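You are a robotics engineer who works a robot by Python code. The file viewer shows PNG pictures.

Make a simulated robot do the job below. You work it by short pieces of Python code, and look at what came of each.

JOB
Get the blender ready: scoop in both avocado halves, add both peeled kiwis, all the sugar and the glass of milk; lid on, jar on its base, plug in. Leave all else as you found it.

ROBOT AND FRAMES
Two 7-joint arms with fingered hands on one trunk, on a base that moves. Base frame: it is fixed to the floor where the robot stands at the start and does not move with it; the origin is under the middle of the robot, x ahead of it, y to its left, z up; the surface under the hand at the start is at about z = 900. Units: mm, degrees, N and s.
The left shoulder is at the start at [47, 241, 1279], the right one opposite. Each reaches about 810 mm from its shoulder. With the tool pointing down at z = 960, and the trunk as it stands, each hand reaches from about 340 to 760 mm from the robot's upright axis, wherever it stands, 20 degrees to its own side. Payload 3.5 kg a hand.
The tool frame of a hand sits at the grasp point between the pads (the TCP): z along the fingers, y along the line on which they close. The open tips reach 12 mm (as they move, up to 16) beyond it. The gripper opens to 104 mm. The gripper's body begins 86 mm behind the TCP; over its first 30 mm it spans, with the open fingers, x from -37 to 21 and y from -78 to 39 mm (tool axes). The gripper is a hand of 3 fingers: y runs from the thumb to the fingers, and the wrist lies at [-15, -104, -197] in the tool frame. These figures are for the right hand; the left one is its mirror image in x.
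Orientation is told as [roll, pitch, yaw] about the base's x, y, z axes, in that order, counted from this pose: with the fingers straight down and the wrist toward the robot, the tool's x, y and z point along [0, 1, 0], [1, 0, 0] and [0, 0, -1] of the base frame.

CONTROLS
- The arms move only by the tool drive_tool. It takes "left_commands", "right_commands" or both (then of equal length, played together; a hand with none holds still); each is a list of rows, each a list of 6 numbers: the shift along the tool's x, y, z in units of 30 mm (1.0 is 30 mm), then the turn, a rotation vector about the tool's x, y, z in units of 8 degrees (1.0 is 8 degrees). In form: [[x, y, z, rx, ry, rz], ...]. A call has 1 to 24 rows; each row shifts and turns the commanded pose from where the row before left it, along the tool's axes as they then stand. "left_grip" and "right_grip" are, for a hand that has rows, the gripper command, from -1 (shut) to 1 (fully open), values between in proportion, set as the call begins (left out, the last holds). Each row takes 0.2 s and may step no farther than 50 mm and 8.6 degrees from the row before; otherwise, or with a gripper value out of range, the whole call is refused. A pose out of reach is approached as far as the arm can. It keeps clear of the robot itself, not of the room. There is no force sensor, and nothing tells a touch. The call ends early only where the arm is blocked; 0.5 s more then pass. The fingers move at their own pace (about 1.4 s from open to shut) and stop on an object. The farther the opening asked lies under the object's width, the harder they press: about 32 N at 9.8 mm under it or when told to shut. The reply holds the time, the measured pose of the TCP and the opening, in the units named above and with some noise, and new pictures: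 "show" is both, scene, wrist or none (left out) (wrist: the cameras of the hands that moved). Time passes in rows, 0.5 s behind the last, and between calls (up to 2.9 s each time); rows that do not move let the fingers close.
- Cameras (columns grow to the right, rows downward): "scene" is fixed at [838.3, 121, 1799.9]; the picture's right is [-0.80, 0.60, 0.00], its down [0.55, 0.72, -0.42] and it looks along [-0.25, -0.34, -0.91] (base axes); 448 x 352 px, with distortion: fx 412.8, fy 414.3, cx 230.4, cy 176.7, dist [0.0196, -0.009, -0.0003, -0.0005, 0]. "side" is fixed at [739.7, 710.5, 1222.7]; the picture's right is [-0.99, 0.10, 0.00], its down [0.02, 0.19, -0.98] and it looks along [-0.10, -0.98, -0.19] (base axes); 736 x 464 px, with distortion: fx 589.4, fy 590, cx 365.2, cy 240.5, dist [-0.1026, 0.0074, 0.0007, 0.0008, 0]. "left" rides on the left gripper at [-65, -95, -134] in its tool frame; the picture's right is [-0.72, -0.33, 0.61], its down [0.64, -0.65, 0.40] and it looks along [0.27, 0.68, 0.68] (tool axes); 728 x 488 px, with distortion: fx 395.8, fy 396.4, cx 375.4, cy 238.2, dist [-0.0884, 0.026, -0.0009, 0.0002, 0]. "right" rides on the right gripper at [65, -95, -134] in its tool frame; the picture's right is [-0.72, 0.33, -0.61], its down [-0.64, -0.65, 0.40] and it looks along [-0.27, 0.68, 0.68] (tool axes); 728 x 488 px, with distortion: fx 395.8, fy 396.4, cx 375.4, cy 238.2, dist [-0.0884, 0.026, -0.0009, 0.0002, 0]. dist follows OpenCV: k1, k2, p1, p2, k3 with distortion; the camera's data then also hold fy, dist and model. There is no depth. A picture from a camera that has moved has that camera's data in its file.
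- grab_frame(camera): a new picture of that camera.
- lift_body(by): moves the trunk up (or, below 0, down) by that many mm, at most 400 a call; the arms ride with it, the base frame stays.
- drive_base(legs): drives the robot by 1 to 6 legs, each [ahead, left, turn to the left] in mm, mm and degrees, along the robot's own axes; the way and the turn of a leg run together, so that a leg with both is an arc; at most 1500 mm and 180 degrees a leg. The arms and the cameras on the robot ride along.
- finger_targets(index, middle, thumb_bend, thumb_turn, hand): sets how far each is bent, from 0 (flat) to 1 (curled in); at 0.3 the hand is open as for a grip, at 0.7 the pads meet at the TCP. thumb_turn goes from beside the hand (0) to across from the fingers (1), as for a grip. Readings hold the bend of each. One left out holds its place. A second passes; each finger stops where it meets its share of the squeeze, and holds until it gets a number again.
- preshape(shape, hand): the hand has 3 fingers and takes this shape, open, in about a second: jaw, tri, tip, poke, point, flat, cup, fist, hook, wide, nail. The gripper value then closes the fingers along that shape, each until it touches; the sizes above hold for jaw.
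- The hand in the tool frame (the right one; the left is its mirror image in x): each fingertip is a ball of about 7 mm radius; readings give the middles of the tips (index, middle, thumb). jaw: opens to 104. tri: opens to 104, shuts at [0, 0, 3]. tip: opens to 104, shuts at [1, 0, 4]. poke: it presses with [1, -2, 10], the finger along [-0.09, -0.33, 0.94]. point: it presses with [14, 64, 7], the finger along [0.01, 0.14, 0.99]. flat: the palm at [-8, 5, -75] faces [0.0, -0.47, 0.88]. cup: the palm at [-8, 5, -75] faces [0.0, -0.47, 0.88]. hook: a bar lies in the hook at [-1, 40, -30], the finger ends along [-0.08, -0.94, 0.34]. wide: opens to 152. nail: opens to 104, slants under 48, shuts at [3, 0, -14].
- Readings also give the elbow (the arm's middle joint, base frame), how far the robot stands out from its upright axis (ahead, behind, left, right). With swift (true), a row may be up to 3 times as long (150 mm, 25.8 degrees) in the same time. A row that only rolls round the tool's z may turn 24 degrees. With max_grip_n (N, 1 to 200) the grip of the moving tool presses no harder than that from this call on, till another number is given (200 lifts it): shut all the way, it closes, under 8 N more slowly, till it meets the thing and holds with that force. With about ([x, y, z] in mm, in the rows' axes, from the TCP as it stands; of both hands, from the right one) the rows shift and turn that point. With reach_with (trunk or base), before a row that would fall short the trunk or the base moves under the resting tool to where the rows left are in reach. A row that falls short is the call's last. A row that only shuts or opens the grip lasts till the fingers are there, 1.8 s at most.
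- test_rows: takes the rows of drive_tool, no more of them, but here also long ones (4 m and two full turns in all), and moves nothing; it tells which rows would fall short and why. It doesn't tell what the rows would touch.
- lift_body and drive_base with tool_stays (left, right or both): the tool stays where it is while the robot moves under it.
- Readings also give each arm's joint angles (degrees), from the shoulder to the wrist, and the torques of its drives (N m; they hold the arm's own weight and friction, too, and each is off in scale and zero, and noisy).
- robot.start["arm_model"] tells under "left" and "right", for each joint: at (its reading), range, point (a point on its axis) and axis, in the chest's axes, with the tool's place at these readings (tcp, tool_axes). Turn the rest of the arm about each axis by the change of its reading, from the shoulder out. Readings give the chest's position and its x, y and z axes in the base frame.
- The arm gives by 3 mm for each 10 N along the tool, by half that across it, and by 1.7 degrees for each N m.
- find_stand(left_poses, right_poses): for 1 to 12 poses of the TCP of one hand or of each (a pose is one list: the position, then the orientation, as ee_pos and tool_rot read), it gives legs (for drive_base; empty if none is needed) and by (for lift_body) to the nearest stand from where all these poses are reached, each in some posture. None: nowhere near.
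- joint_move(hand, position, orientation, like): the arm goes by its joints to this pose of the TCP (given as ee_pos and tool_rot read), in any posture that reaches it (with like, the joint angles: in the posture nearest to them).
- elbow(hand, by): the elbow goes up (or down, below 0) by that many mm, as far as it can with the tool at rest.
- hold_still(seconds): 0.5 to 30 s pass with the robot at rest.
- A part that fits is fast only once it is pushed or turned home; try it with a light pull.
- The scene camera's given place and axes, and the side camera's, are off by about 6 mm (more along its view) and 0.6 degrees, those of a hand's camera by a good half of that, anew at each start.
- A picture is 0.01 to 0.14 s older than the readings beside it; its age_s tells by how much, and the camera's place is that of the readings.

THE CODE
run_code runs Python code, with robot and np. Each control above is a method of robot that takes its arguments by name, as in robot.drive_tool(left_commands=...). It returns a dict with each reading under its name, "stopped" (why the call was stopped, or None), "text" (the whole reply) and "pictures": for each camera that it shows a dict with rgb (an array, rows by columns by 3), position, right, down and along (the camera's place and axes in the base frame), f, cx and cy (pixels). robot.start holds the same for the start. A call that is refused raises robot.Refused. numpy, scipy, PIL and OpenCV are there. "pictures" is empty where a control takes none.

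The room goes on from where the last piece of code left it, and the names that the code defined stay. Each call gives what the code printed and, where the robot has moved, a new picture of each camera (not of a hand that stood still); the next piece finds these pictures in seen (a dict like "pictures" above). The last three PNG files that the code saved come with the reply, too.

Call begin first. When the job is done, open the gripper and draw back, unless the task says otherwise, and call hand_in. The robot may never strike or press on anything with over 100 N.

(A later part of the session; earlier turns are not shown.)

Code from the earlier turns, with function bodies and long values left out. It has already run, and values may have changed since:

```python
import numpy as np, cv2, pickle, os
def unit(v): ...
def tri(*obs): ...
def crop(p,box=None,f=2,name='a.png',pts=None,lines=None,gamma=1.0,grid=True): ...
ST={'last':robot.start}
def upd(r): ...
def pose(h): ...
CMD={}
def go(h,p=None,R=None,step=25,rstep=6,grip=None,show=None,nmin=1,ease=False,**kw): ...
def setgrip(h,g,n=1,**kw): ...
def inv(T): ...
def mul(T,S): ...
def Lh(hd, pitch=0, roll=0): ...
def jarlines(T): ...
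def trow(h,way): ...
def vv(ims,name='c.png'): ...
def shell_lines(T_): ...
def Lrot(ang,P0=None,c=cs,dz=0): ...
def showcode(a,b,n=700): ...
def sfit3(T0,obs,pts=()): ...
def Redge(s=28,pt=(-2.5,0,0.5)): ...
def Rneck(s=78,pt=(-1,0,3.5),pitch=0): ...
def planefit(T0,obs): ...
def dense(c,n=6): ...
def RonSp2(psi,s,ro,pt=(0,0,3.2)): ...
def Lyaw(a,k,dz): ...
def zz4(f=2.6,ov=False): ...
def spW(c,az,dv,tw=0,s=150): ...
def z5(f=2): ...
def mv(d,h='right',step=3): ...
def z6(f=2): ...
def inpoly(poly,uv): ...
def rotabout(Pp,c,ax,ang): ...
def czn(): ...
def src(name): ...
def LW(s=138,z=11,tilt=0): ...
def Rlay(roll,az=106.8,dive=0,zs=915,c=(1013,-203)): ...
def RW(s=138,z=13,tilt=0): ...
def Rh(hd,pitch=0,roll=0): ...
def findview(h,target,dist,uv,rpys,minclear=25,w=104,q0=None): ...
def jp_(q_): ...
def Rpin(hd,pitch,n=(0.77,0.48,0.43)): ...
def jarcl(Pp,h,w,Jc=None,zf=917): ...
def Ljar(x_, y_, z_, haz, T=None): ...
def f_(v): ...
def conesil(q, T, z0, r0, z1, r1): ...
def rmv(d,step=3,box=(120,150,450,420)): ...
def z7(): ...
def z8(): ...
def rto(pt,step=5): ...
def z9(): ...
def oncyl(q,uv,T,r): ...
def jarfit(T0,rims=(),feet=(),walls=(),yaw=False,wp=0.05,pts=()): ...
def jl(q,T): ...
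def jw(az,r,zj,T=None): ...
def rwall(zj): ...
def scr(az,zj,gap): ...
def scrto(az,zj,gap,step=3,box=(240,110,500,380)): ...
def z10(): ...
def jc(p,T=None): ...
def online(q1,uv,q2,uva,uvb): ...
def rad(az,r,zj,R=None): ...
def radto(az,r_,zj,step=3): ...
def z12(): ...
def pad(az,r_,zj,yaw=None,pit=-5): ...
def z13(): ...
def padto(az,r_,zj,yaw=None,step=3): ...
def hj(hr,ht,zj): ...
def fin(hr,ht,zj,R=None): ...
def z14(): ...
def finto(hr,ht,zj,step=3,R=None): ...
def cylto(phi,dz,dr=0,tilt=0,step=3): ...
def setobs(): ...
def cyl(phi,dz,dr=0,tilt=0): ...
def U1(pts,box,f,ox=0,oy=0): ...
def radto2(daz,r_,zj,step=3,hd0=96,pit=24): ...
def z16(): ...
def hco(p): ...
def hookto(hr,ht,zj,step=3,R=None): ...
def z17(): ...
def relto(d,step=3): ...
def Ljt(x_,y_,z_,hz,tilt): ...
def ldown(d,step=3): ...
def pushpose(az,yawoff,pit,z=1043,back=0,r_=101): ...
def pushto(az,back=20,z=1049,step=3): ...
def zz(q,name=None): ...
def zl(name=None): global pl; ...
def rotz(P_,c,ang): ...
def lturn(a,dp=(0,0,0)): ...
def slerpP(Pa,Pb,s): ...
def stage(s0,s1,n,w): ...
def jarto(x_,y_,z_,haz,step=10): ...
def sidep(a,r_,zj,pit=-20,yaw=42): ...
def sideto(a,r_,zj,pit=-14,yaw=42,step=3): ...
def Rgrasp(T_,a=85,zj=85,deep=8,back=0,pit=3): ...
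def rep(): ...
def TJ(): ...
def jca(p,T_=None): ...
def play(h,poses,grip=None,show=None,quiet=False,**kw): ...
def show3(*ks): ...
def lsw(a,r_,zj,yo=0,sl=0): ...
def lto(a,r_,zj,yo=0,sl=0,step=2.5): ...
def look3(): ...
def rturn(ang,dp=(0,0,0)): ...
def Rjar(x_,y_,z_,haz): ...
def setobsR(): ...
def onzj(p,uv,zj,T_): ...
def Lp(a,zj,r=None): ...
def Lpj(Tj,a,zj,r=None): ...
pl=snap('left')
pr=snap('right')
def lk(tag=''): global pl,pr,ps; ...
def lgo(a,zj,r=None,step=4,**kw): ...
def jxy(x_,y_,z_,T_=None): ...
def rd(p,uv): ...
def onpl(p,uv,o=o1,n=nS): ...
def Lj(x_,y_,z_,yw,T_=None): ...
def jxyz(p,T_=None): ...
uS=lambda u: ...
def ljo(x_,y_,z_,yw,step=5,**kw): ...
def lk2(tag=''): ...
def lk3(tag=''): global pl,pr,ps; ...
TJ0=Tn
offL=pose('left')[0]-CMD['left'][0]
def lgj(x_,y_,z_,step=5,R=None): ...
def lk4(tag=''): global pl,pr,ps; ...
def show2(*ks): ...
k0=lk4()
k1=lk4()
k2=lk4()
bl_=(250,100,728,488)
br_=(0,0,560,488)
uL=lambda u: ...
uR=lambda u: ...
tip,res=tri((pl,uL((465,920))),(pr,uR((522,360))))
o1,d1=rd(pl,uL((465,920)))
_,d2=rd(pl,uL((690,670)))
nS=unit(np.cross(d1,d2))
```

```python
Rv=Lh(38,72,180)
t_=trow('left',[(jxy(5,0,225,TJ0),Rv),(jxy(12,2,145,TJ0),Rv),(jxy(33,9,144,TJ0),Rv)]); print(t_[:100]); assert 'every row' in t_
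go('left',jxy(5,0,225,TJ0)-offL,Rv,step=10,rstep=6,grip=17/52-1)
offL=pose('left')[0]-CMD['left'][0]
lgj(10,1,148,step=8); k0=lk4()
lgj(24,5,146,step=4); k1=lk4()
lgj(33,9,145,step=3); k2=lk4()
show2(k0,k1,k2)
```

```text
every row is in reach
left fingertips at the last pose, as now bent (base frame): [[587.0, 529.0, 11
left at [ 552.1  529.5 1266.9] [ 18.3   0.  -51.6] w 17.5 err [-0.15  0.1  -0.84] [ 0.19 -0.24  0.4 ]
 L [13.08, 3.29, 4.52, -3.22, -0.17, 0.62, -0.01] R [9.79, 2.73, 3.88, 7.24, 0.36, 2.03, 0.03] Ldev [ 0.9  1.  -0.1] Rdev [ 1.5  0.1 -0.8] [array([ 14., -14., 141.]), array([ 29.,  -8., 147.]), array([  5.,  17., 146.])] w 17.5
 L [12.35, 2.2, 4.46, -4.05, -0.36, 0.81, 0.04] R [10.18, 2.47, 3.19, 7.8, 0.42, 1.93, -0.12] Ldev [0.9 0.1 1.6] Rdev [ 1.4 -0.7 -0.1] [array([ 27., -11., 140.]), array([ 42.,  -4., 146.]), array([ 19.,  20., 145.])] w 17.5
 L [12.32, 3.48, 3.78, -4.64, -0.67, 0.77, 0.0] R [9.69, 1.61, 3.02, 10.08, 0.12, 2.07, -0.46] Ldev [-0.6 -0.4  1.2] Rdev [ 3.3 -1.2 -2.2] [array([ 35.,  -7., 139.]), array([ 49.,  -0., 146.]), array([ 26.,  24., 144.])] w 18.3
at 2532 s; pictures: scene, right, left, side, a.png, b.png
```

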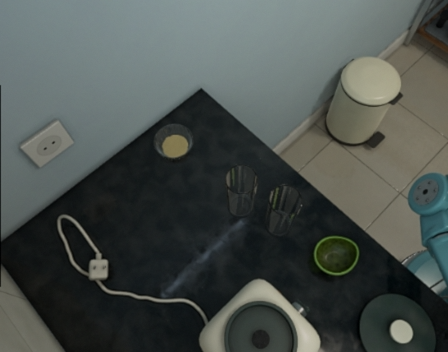

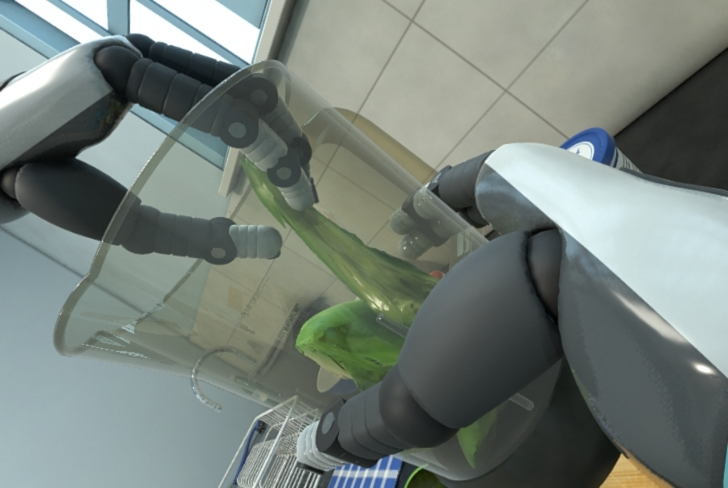

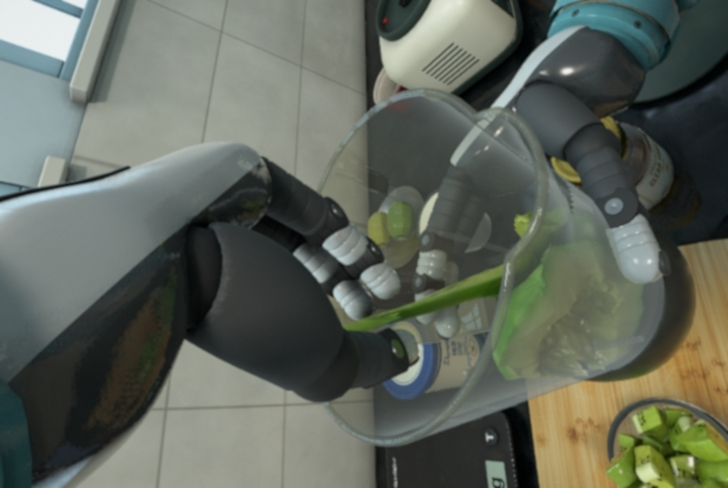

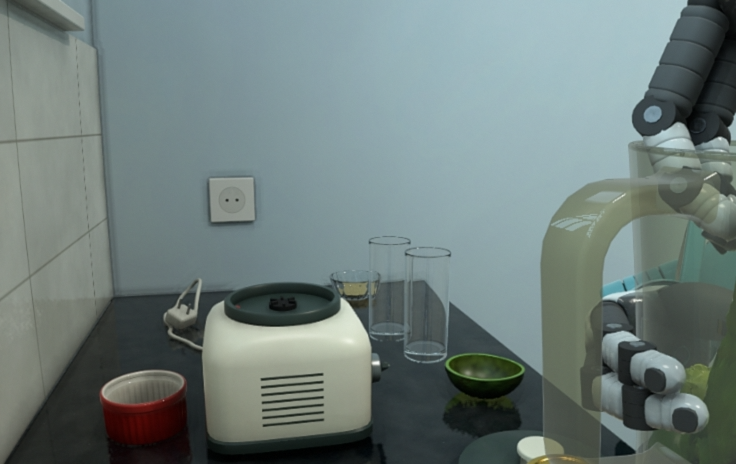

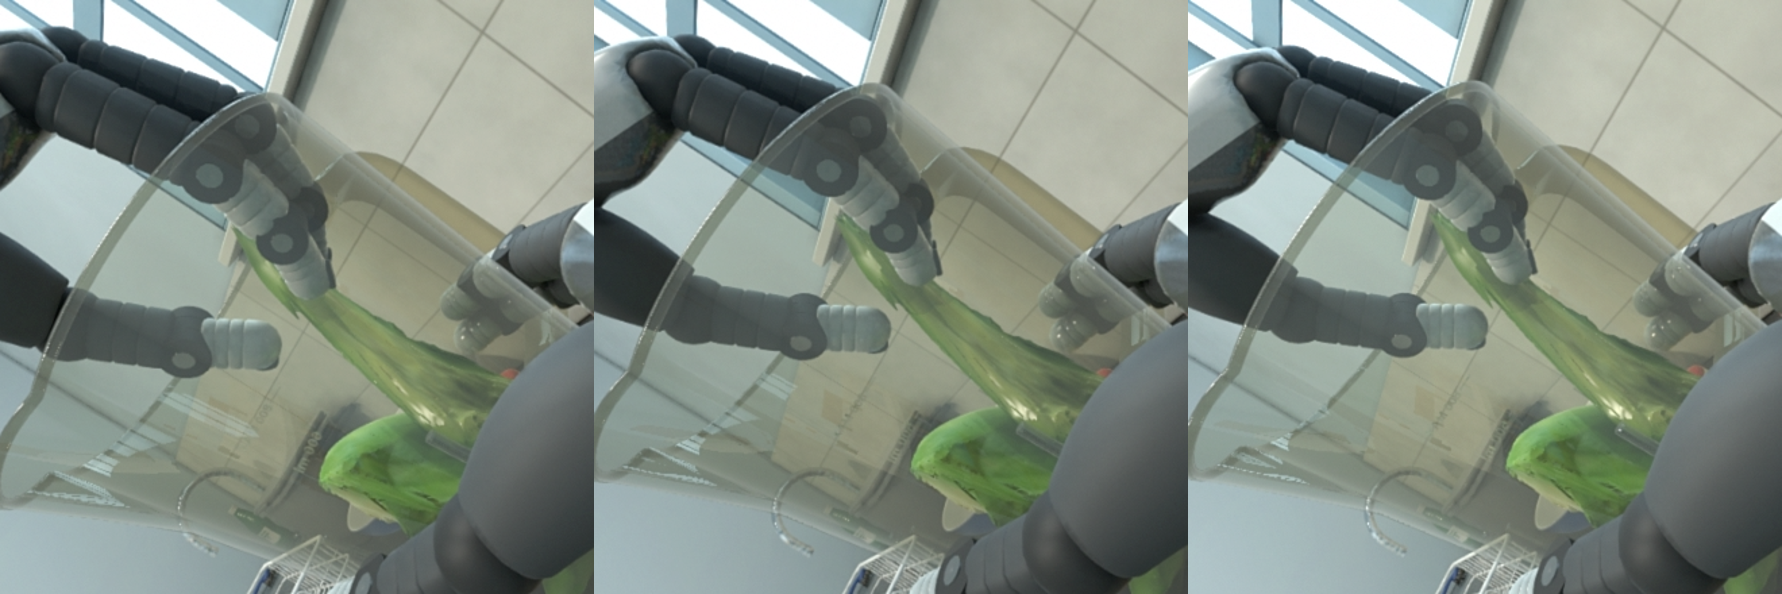

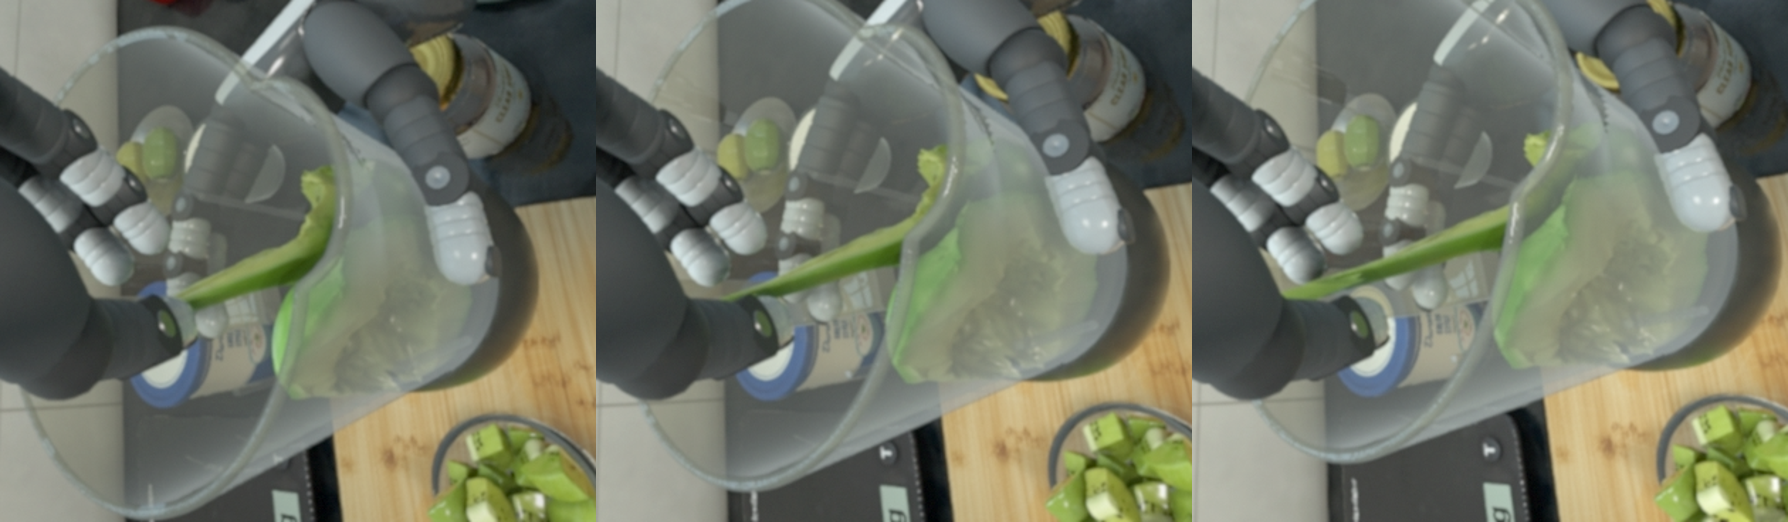

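```python
setgrip('left',11/52-1,1,max_grip_n=12)
lgj(28,9,135,step=3); k0=lk4()
setgrip('left',2/52-1,3,max_grip_n=10); k1=lk4()
lgj(14,0,142,step=3); k2=lk4()
show2(k0,k1,k2)
```

```text
left at [ 581.   540.2 1189.3] [ 18.3  -0.2 -52.2] w 11.4 err [-0.68 -1.67  0.38] [ 0.03 -0.36 -0.2 ]
 L [12.2, 1.58, 4.81, -3.73, -0.26, 0.72, -0.01] R [10.58, 2.26, 2.59, 8.77, 0.31, 1.98, -0.38] Ldev [1.6 0.1 1.6] Rdev [ 3.1 -1.5 -1.1] [array([ 28.,  -1., 131.]), array([ 43.,   5., 137.]), array([ 26.,  19., 135.])] w 7.4
left at [ 578.9  540.1 1179.5] [ 18.4  -0.2 -52. ] w 3.0 err [ 1.63 -0.05  0.7 ] [ 0.09 -0.44  0.  ]
 L [12.18, 2.33, 4.68, -3.84, -0.21, 0.61, 0.0] R [10.2, 2.14, 3.33, 8.52, 0.3, 2.11, -0.29] Ldev [ 1.8 -0.1  1.5] Rdev [ 2.7 -1.1 -1. ] [array([ 27.,  -1., 130.]), array([ 43.,   6., 136.]), array([ 27.,  16., 134.])] w 3.0
 L [11.78, 2.49, 4.94, -3.61, -0.08, 0.48, 0.03] R [9.9, 1.91, 3.71, 7.12, 0.38, 2.05, 0.1] Ldev [0.6 0.9 1.3] Rdev [ 0.8 -1.7  0.1] [array([ 13.,  -8., 137.]), array([ 28.,  -1., 142.]), array([ 11.,  10., 140.])] w 1.7
at 2537 s; pictures: scene, left, side, a.png, b.png
```

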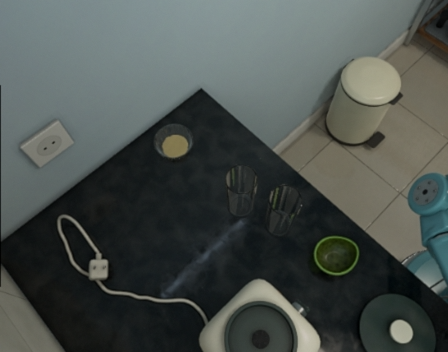

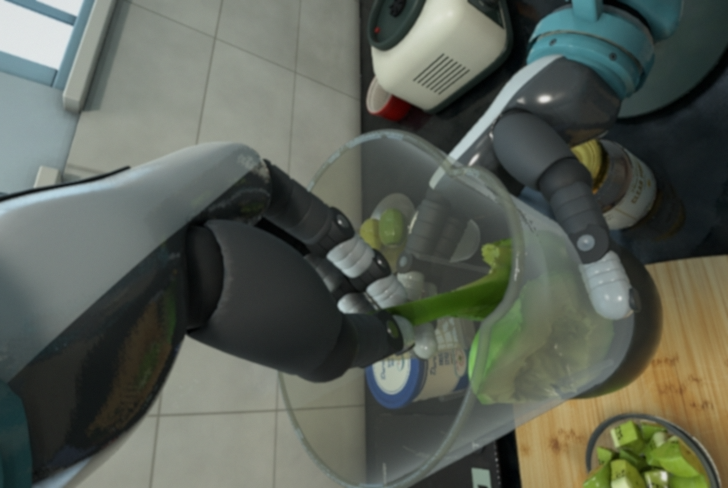

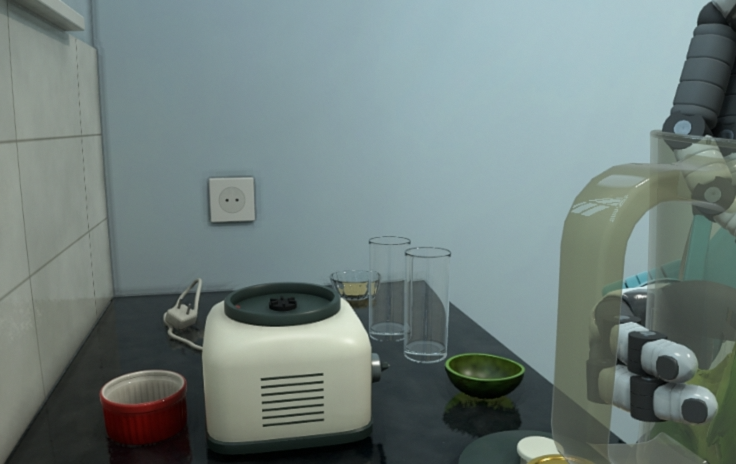

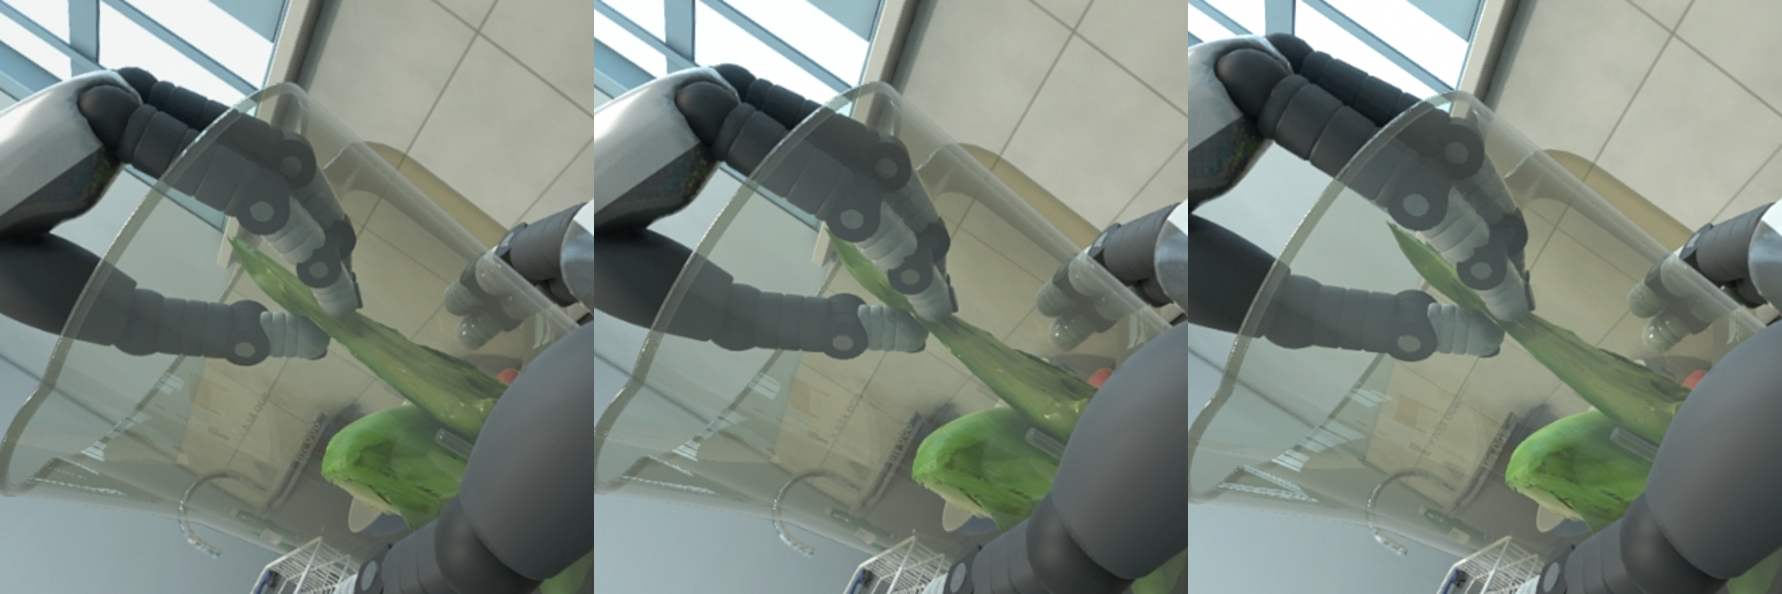

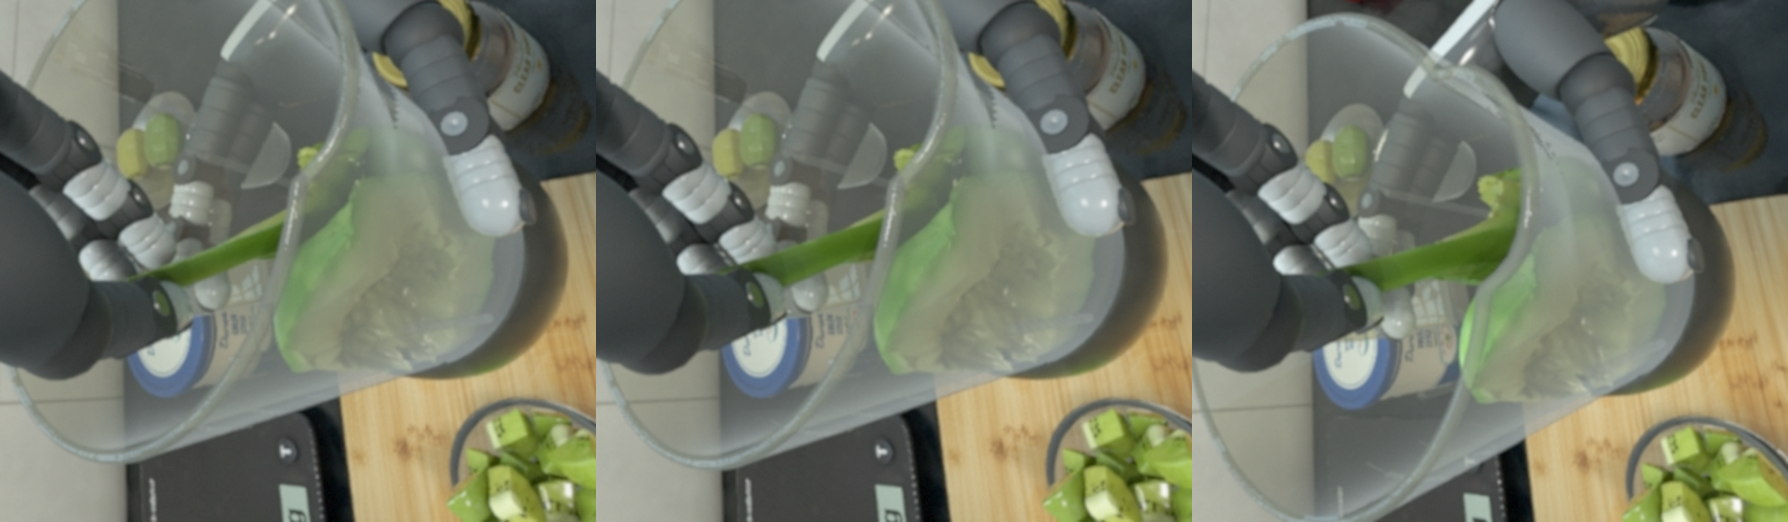

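```python
setgrip('left',-1,2,max_grip_n=30); k0=lk4()
lgj(9,-1,130,step=3); k1=lk4()
if ST['last']['right_joint torques'][0]<15:
    lgj(4,-2,117,step=3)
upd(robot.hold_still(seconds=1.5)); k2=lk4()
show2(k0,k1,k2)
```

```text
left at [ 566.4  528.7 1186.1] [ 18.2   0.  -51.8] w 1.8 err [0.68 0.5  0.23] [ 0.12 -0.16  0.2 ]
 L [12.36, 2.78, 4.7, -3.44, -0.04, 0.49, 0.01] R [9.53, 1.86, 3.83, 7.4, 0.36, 2.05, 0.1] Ldev [0.8 0.4 1.1] Rdev [ 0.7 -1.7  0. ] [array([ 14.,  -7., 137.]), array([ 28.,  -2., 143.]), array([ 12.,   9., 141.])] w 1.8
 L [11.06, 2.7, 4.31, -3.1, 0.05, 0.32, 0.0] R [10.6, 2.3, 4.37, 7.85, 0.47, 2.37, 0.11] Ldev [ 0.7 -0.   1.1] Rdev [ 0.4 -0.1 -1.1] [array([  9.,  -7., 125.]), array([ 23.,  -3., 131.]), array([  7.,   7., 129.])] w 0.7
 L [10.15, 1.59, 3.52, -2.04, 0.19, 0.04, 0.01] R [12.1, 1.88, 4.88, 8.53, 0.52, 2.91, 0.12] Ldev [1.6 1.4 2.3] Rdev [ 0.3 -0.1 -1.3] [array([  4.,  -7., 114.]), array([ 18.,  -2., 119.]), array([  5.,   5., 118.])] w 0.2
at 2543 s; pictures: scene, left, side, a.png, b.png
```

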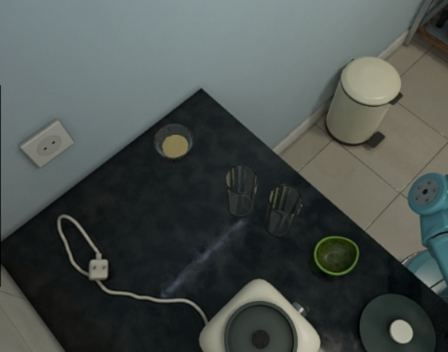

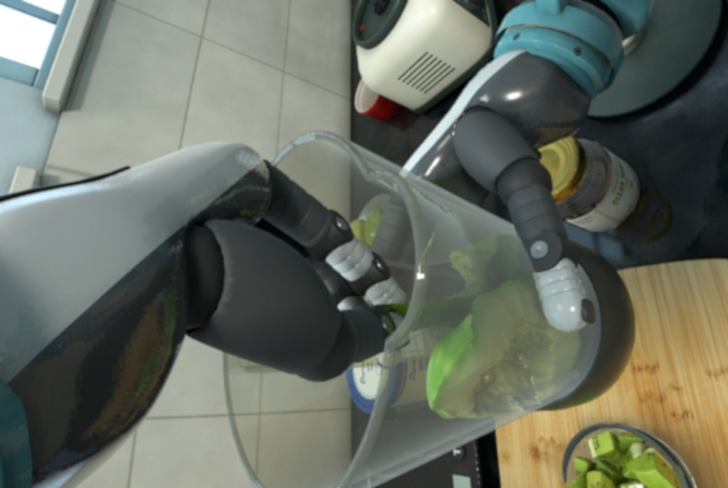

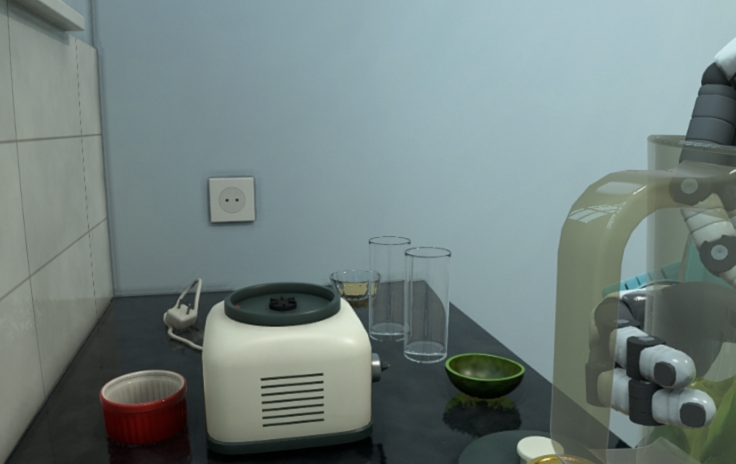

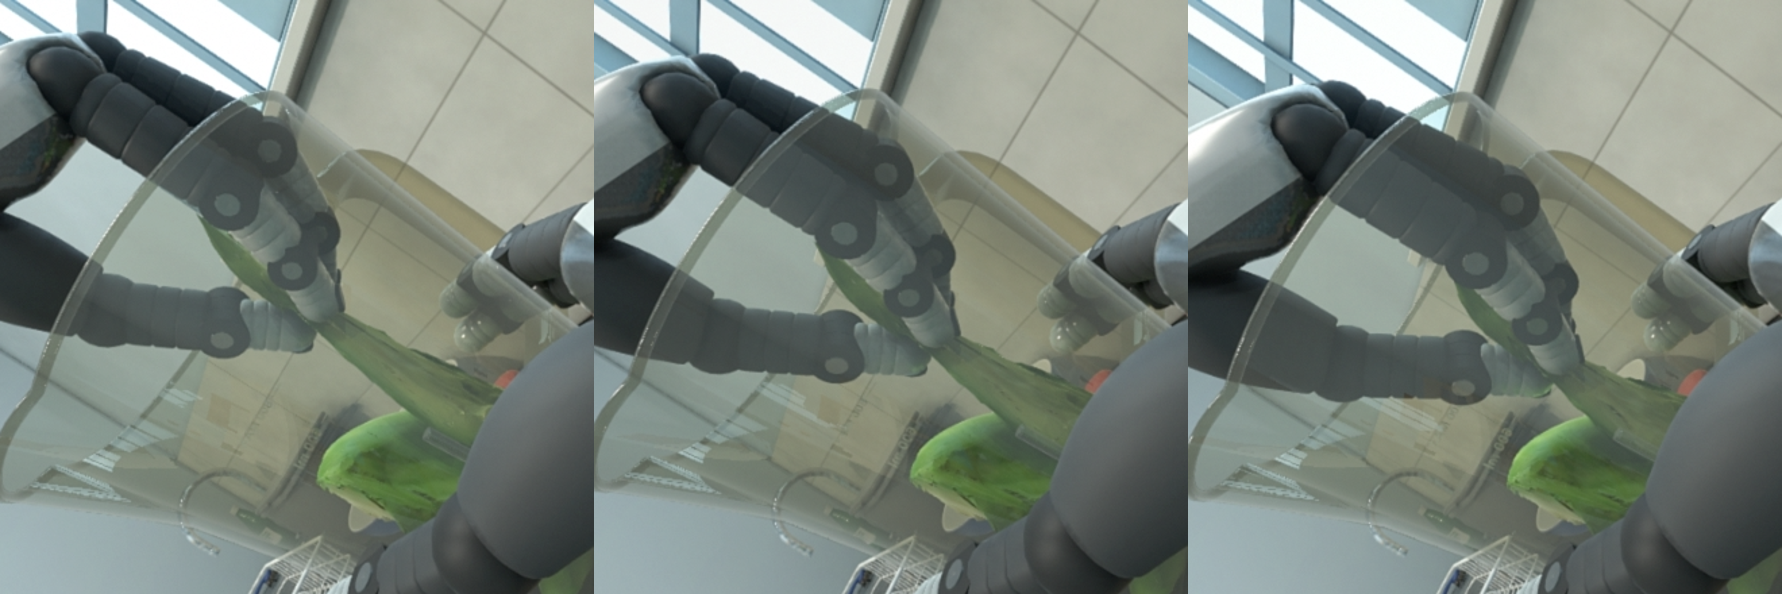

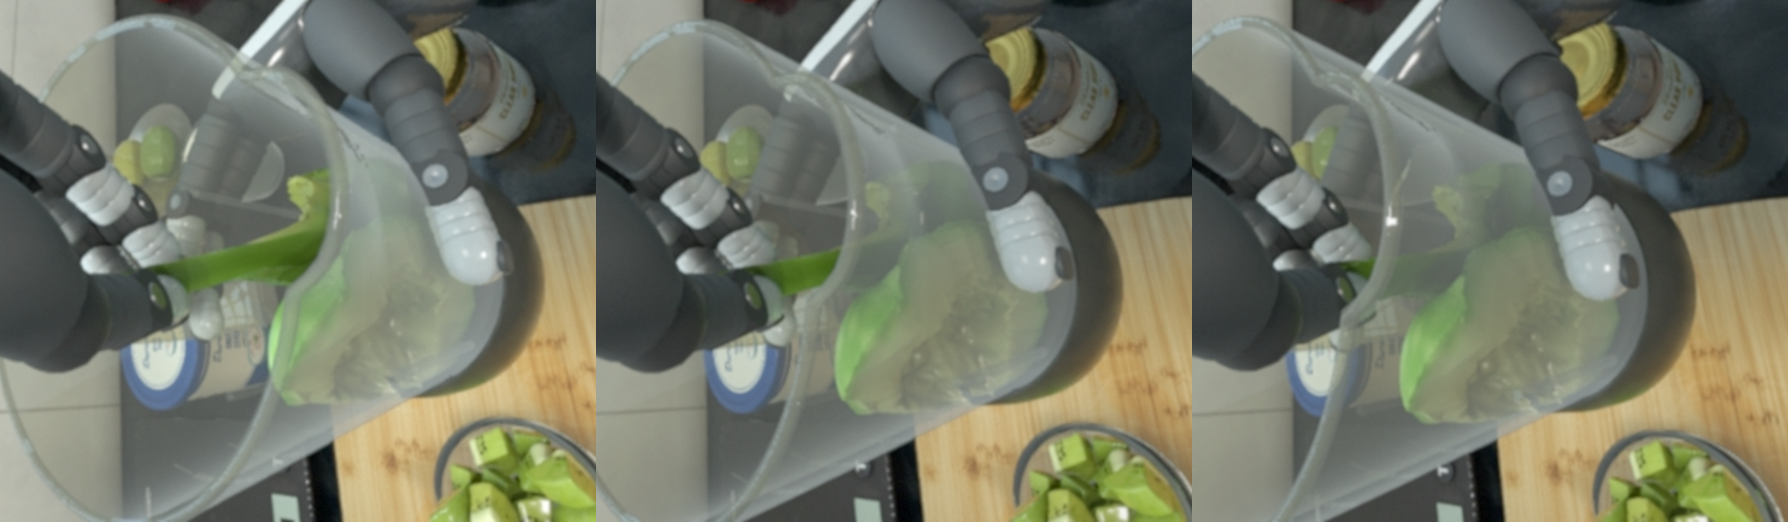

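```python
def trq(n=3):
    o=[]
    for i in range(n):
        r=upd(robot.hold_still(seconds=0.5)); o.append(r['left_joint torques'][5:6]+r['right_joint torques'][5:6]+r['right_joint torques'][0:1])
    return np.mean(o,0).round(2)
print('117',trq()); upd(robot.hold_still(seconds=10)); print('117 later',trq())
for x_,y_,z_ in ((7,-1,124),(9,-1,131),(12,0,138),(14,0,145)):
    lgj(x_,y_,z_,step=3); print(z_,trq(2))
k0=lk4()
crop(pl,(250,100,728,488),2.5,'c.png',gamma=0.75)
crop(pr,(0,0,560,488),2.2,'b.png')
```

```text
117 [ 0.03  2.91 11.87]
117 later [ 0.06  2.84 11.82]
124 [ 0.2   2.49 10.71]
131 [ 0.41  2.22 10.33]
138 [0.47 2.08 9.52]
145 [0.47 1.94 9.72]
 L [12.65, 2.82, 4.86, -3.57, -0.1, 0.44, -0.01] R [9.75, 2.56, 3.62, 7.11, 0.35, 1.94, 0.12] Ldev [ 2.2  1.9 -0. ] Rdev [ 0.6  0.1 -1.4] [array([ 15.,  -5., 140.]), array([ 29.,   1., 144.]), array([ 14.,   9., 143.])] w 0.2
at 2564 s; pictures: scene, left, side, c.png, b.png
```

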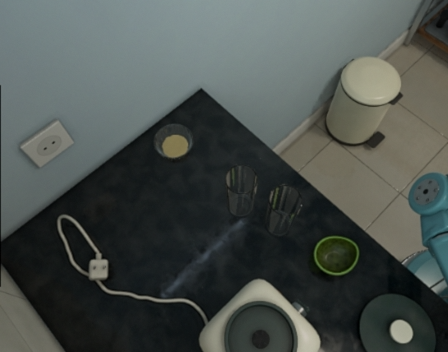

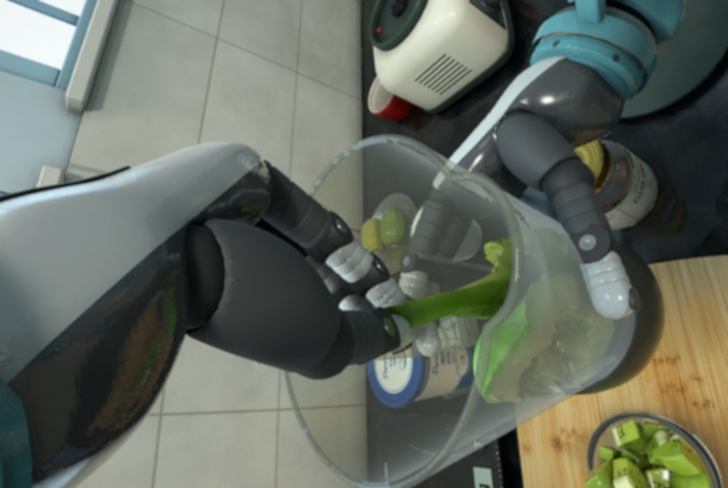

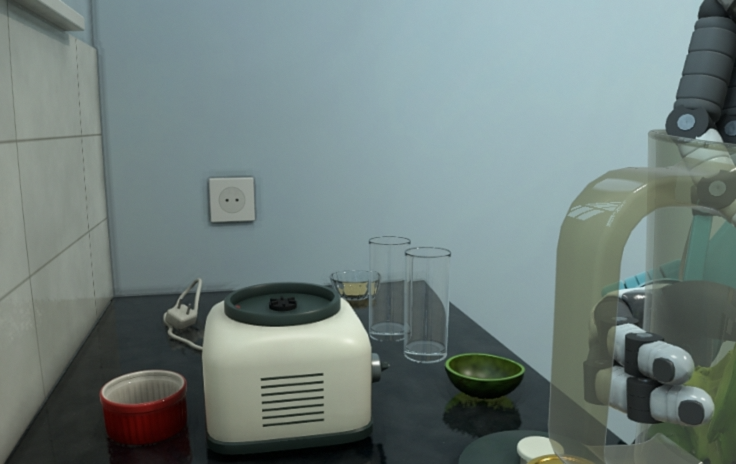

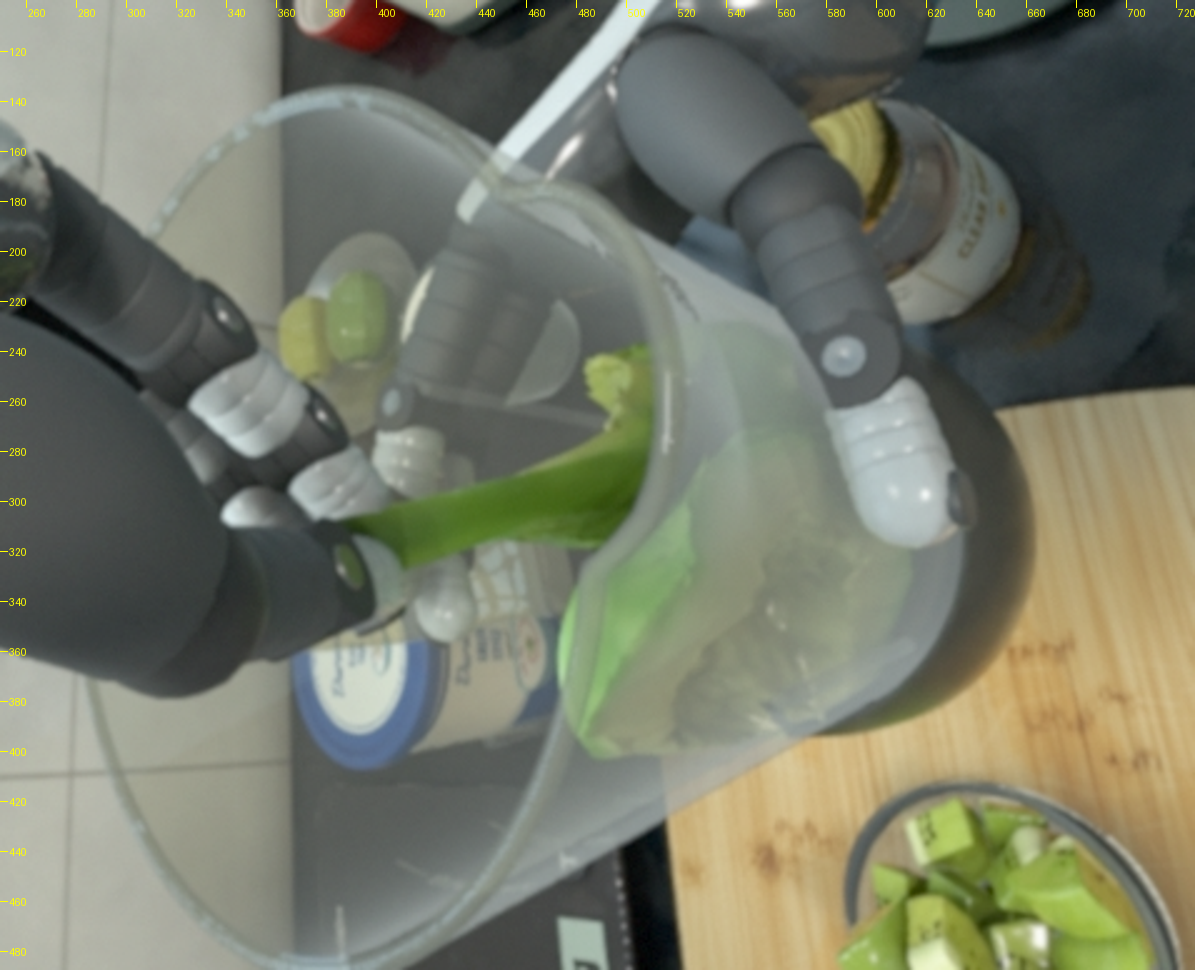

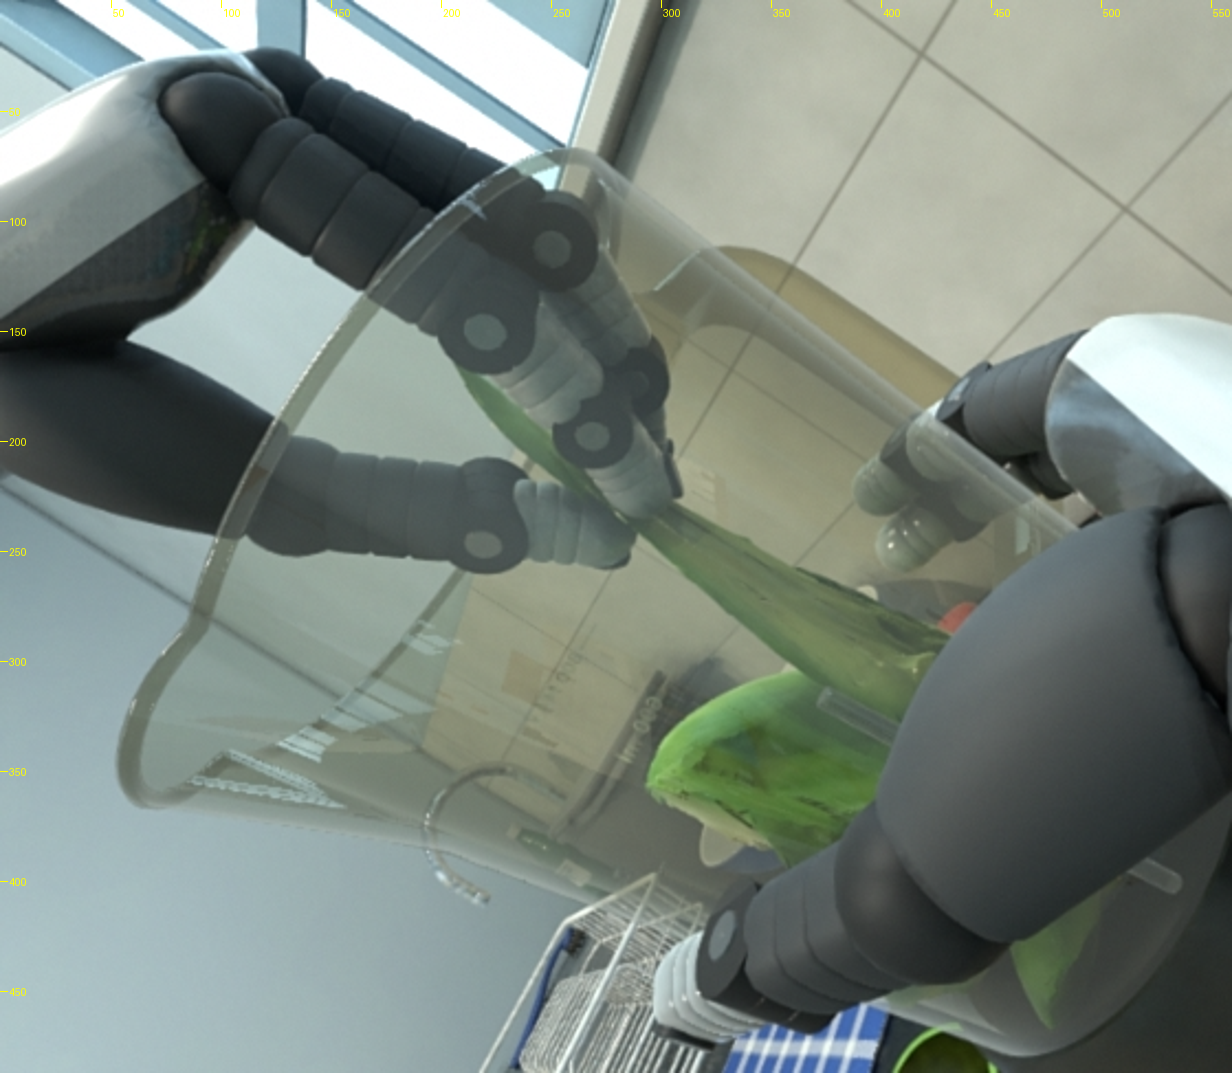

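```python
lgj(14,-3,170,step=4); lgj(18,-8,200,step=5)
k0=lk4()
crop(pl,(280,120,728,488),2.7,'c.png',gamma=0.75)
crop(pr,(0,0,560,488),2.2,'b.png')
```

```text
L [12.17, 2.76, 4.87, -3.52, -0.15, 0.71, 0.02] R [9.65, 2.16, 3.86, 6.8, 0.37, 1.94, 0.09] Ldev [0.7 0.2 0.1] Rdev [ 0.5  0.1 -1.3] [array([ 18., -15., 194.]), array([ 31.,  -8., 199.]), array([ 16.,  -1., 198.])] w 0.2
at 2568 s; pictures: scene, right, left, side, c.png, b.png
```

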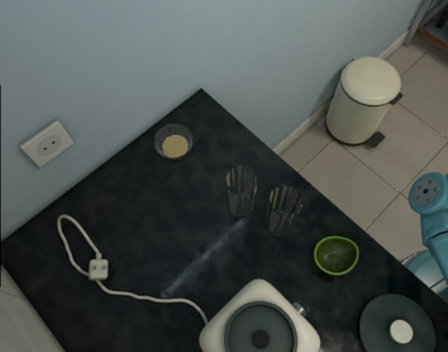

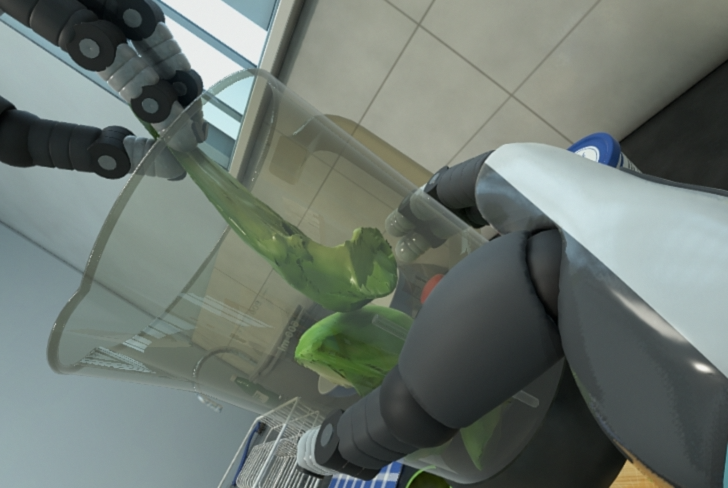

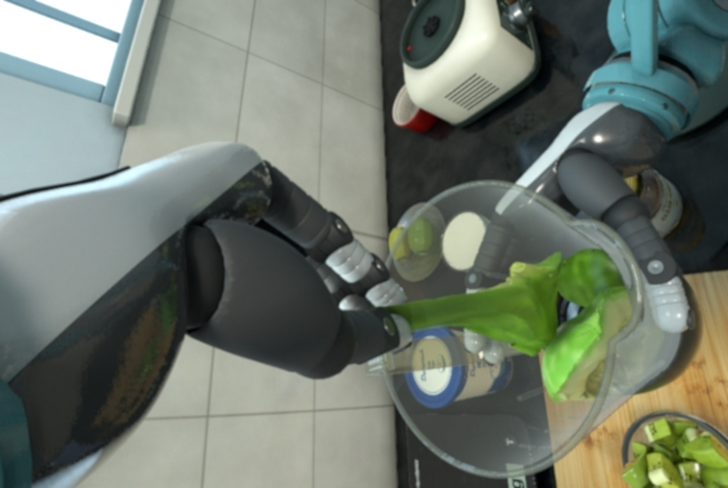

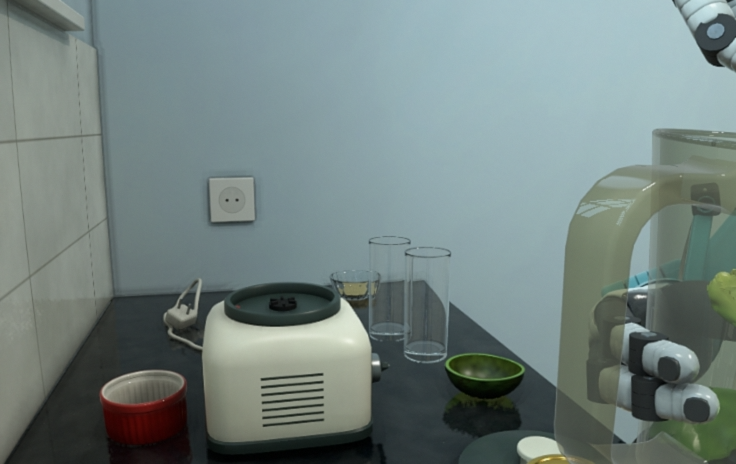

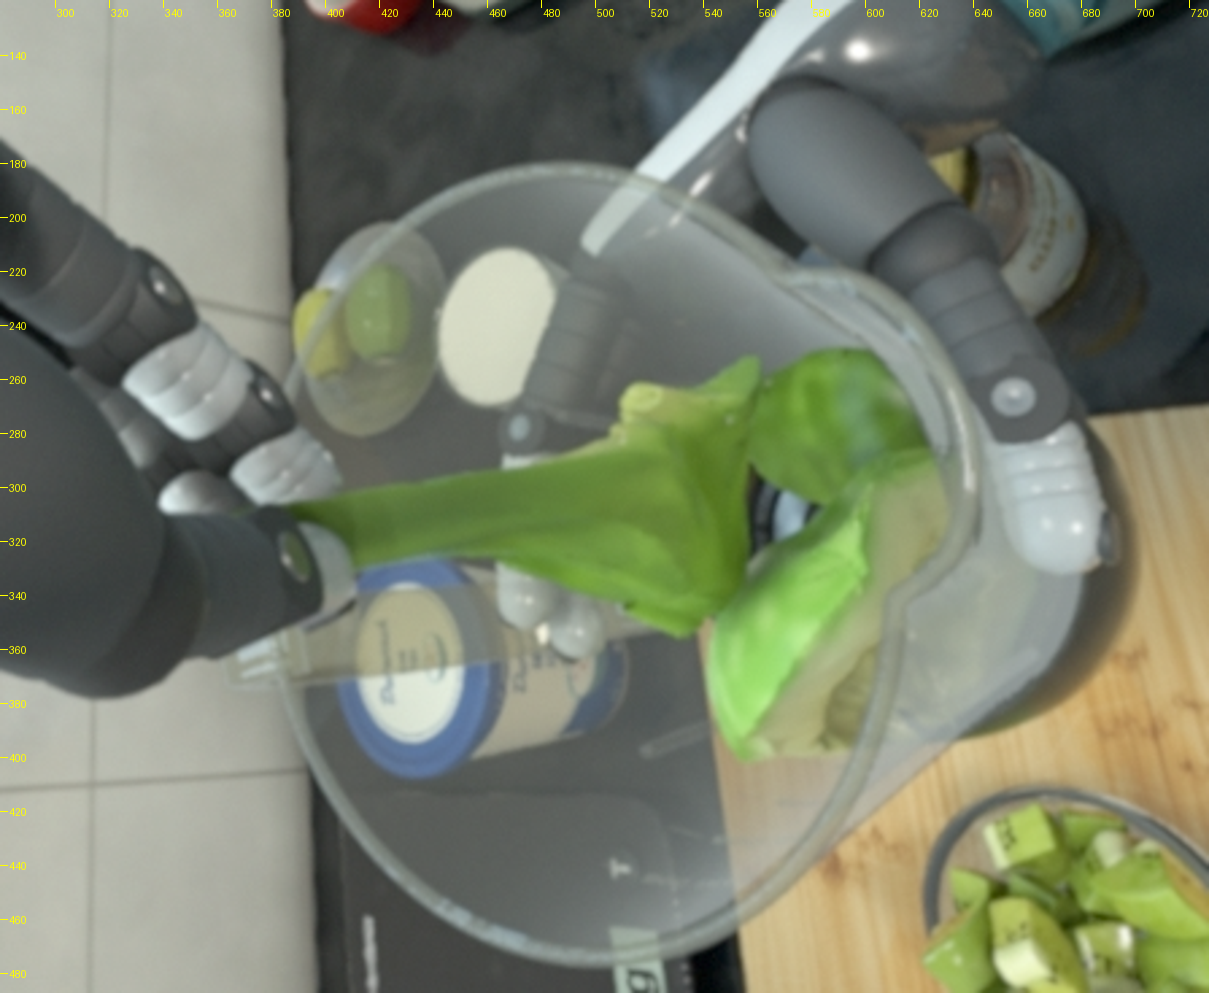

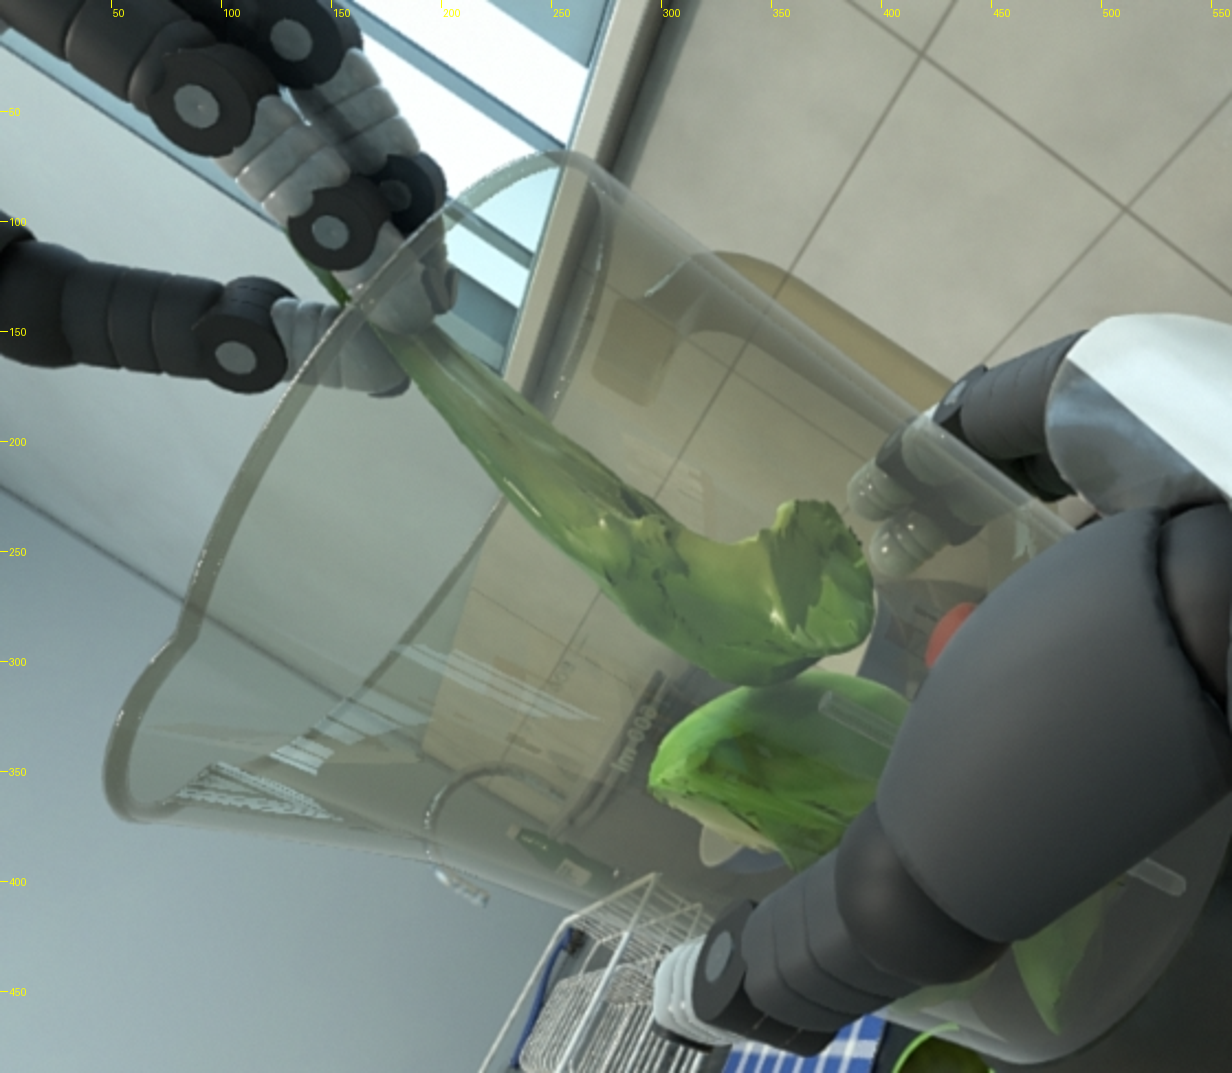

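```python
bl_=(280,120,728,488); br_=(0,0,560,488)
uL=lambda u:U1([u],bl_,2.7)[0]; uR=lambda u:U1([u],br_,2.2)[0]
ra=U1([(560,163),(440,200),(340,300),(275,500),(290,710),(370,860),(500,948),(620,965),(760,905),(850,780),(890,650),(680,195)],bl_,2.7)
rb=U1([(555,152),(480,182),(380,280),(280,410),(210,550),(605,210),(570,360),(490,530),(380,680),(280,770)],br_,2.2)
fa=U1([(1138,560),(1110,640),(1040,710),(980,735),(1120,470)],bl_,2.7)
wb=U1([(600,170),(720,260),(900,400),(1060,520)],br_,2.2)
Tn=jarfit(TJ0,rims=[(pl,ra),(pr,rb)],feet=[(pl,fa)],walls=[(pr,wb)],wp=0.02); print(Tn)
TJ0=Tn; JinR=mul(inv(pose('right')),Tn)
for nm,a_,b_ in [('hook tip',(750,360),(820,502)),('hook tip2',(750,360),(872,600)),('knob',(640,395),(650,530)),('low ccw',(690,632),(760,685)),('low ccw2',(690,632),(860,650)),('B tip',(862,545),(650,785)),('B tip2',(750,755),(650,785)),('B tip3',(750,755),(810,672))]:
    pt,res=tri((pl,uL(a_)),(pr,uR(b_))); print(nm,jxyz(pt),res)
print('TCP',jxyz(pose('left')[0]))
for uv in [(760,430),(830,352),(820,500),(930,420)]: print('lump2',[jxyz(onzj(pl,uL(uv),z,TJ0)) for z in (50,65)])
```

```text
[-1.3 -1.  -1.5 -1.2  0.1] rms 2.43
(array([ 556.37,  514.92, 1041.47]), array([[-0.97,  0.25, -0.04],
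       [-0.26, -0.96,  0.07],
       [-0.02,  0.07,  1.  ]]))
hook tip [-13. -39. 107.] [9.4, 9.4]
hook tip2 [-14. -36.  96.] [2.2, 2.2]
knob [-10. -26. 133.] [0.9, 0.9]
low ccw [ 10.  17. 101.] [4.0, 4.0]
low ccw2 [25. 14. 82.] [0.1, 0.1]
B tip [-31.   9. 112.] [0.2, 0.2]
B tip2 [ -5.  43. 112.] [7.3, 7.3]
B tip3 [25. 38. 84.] [6.5, 6.5]
TCP [ 20.  -9. 202.]
lump2 [array([  8., -31.,  50.]), array([  2., -27.,  65.])]
lump2 [array([-15., -42.,  50.]), array([-20., -38.,  65.])]
lump2 [array([ -0., -10.,  50.]), array([-6., -8., 65.])]
lump2 [array([-30., -19.,  50.]), array([-35., -16.,  65.])]
at 2568 s; pictures: none, as the robot has not moved
```

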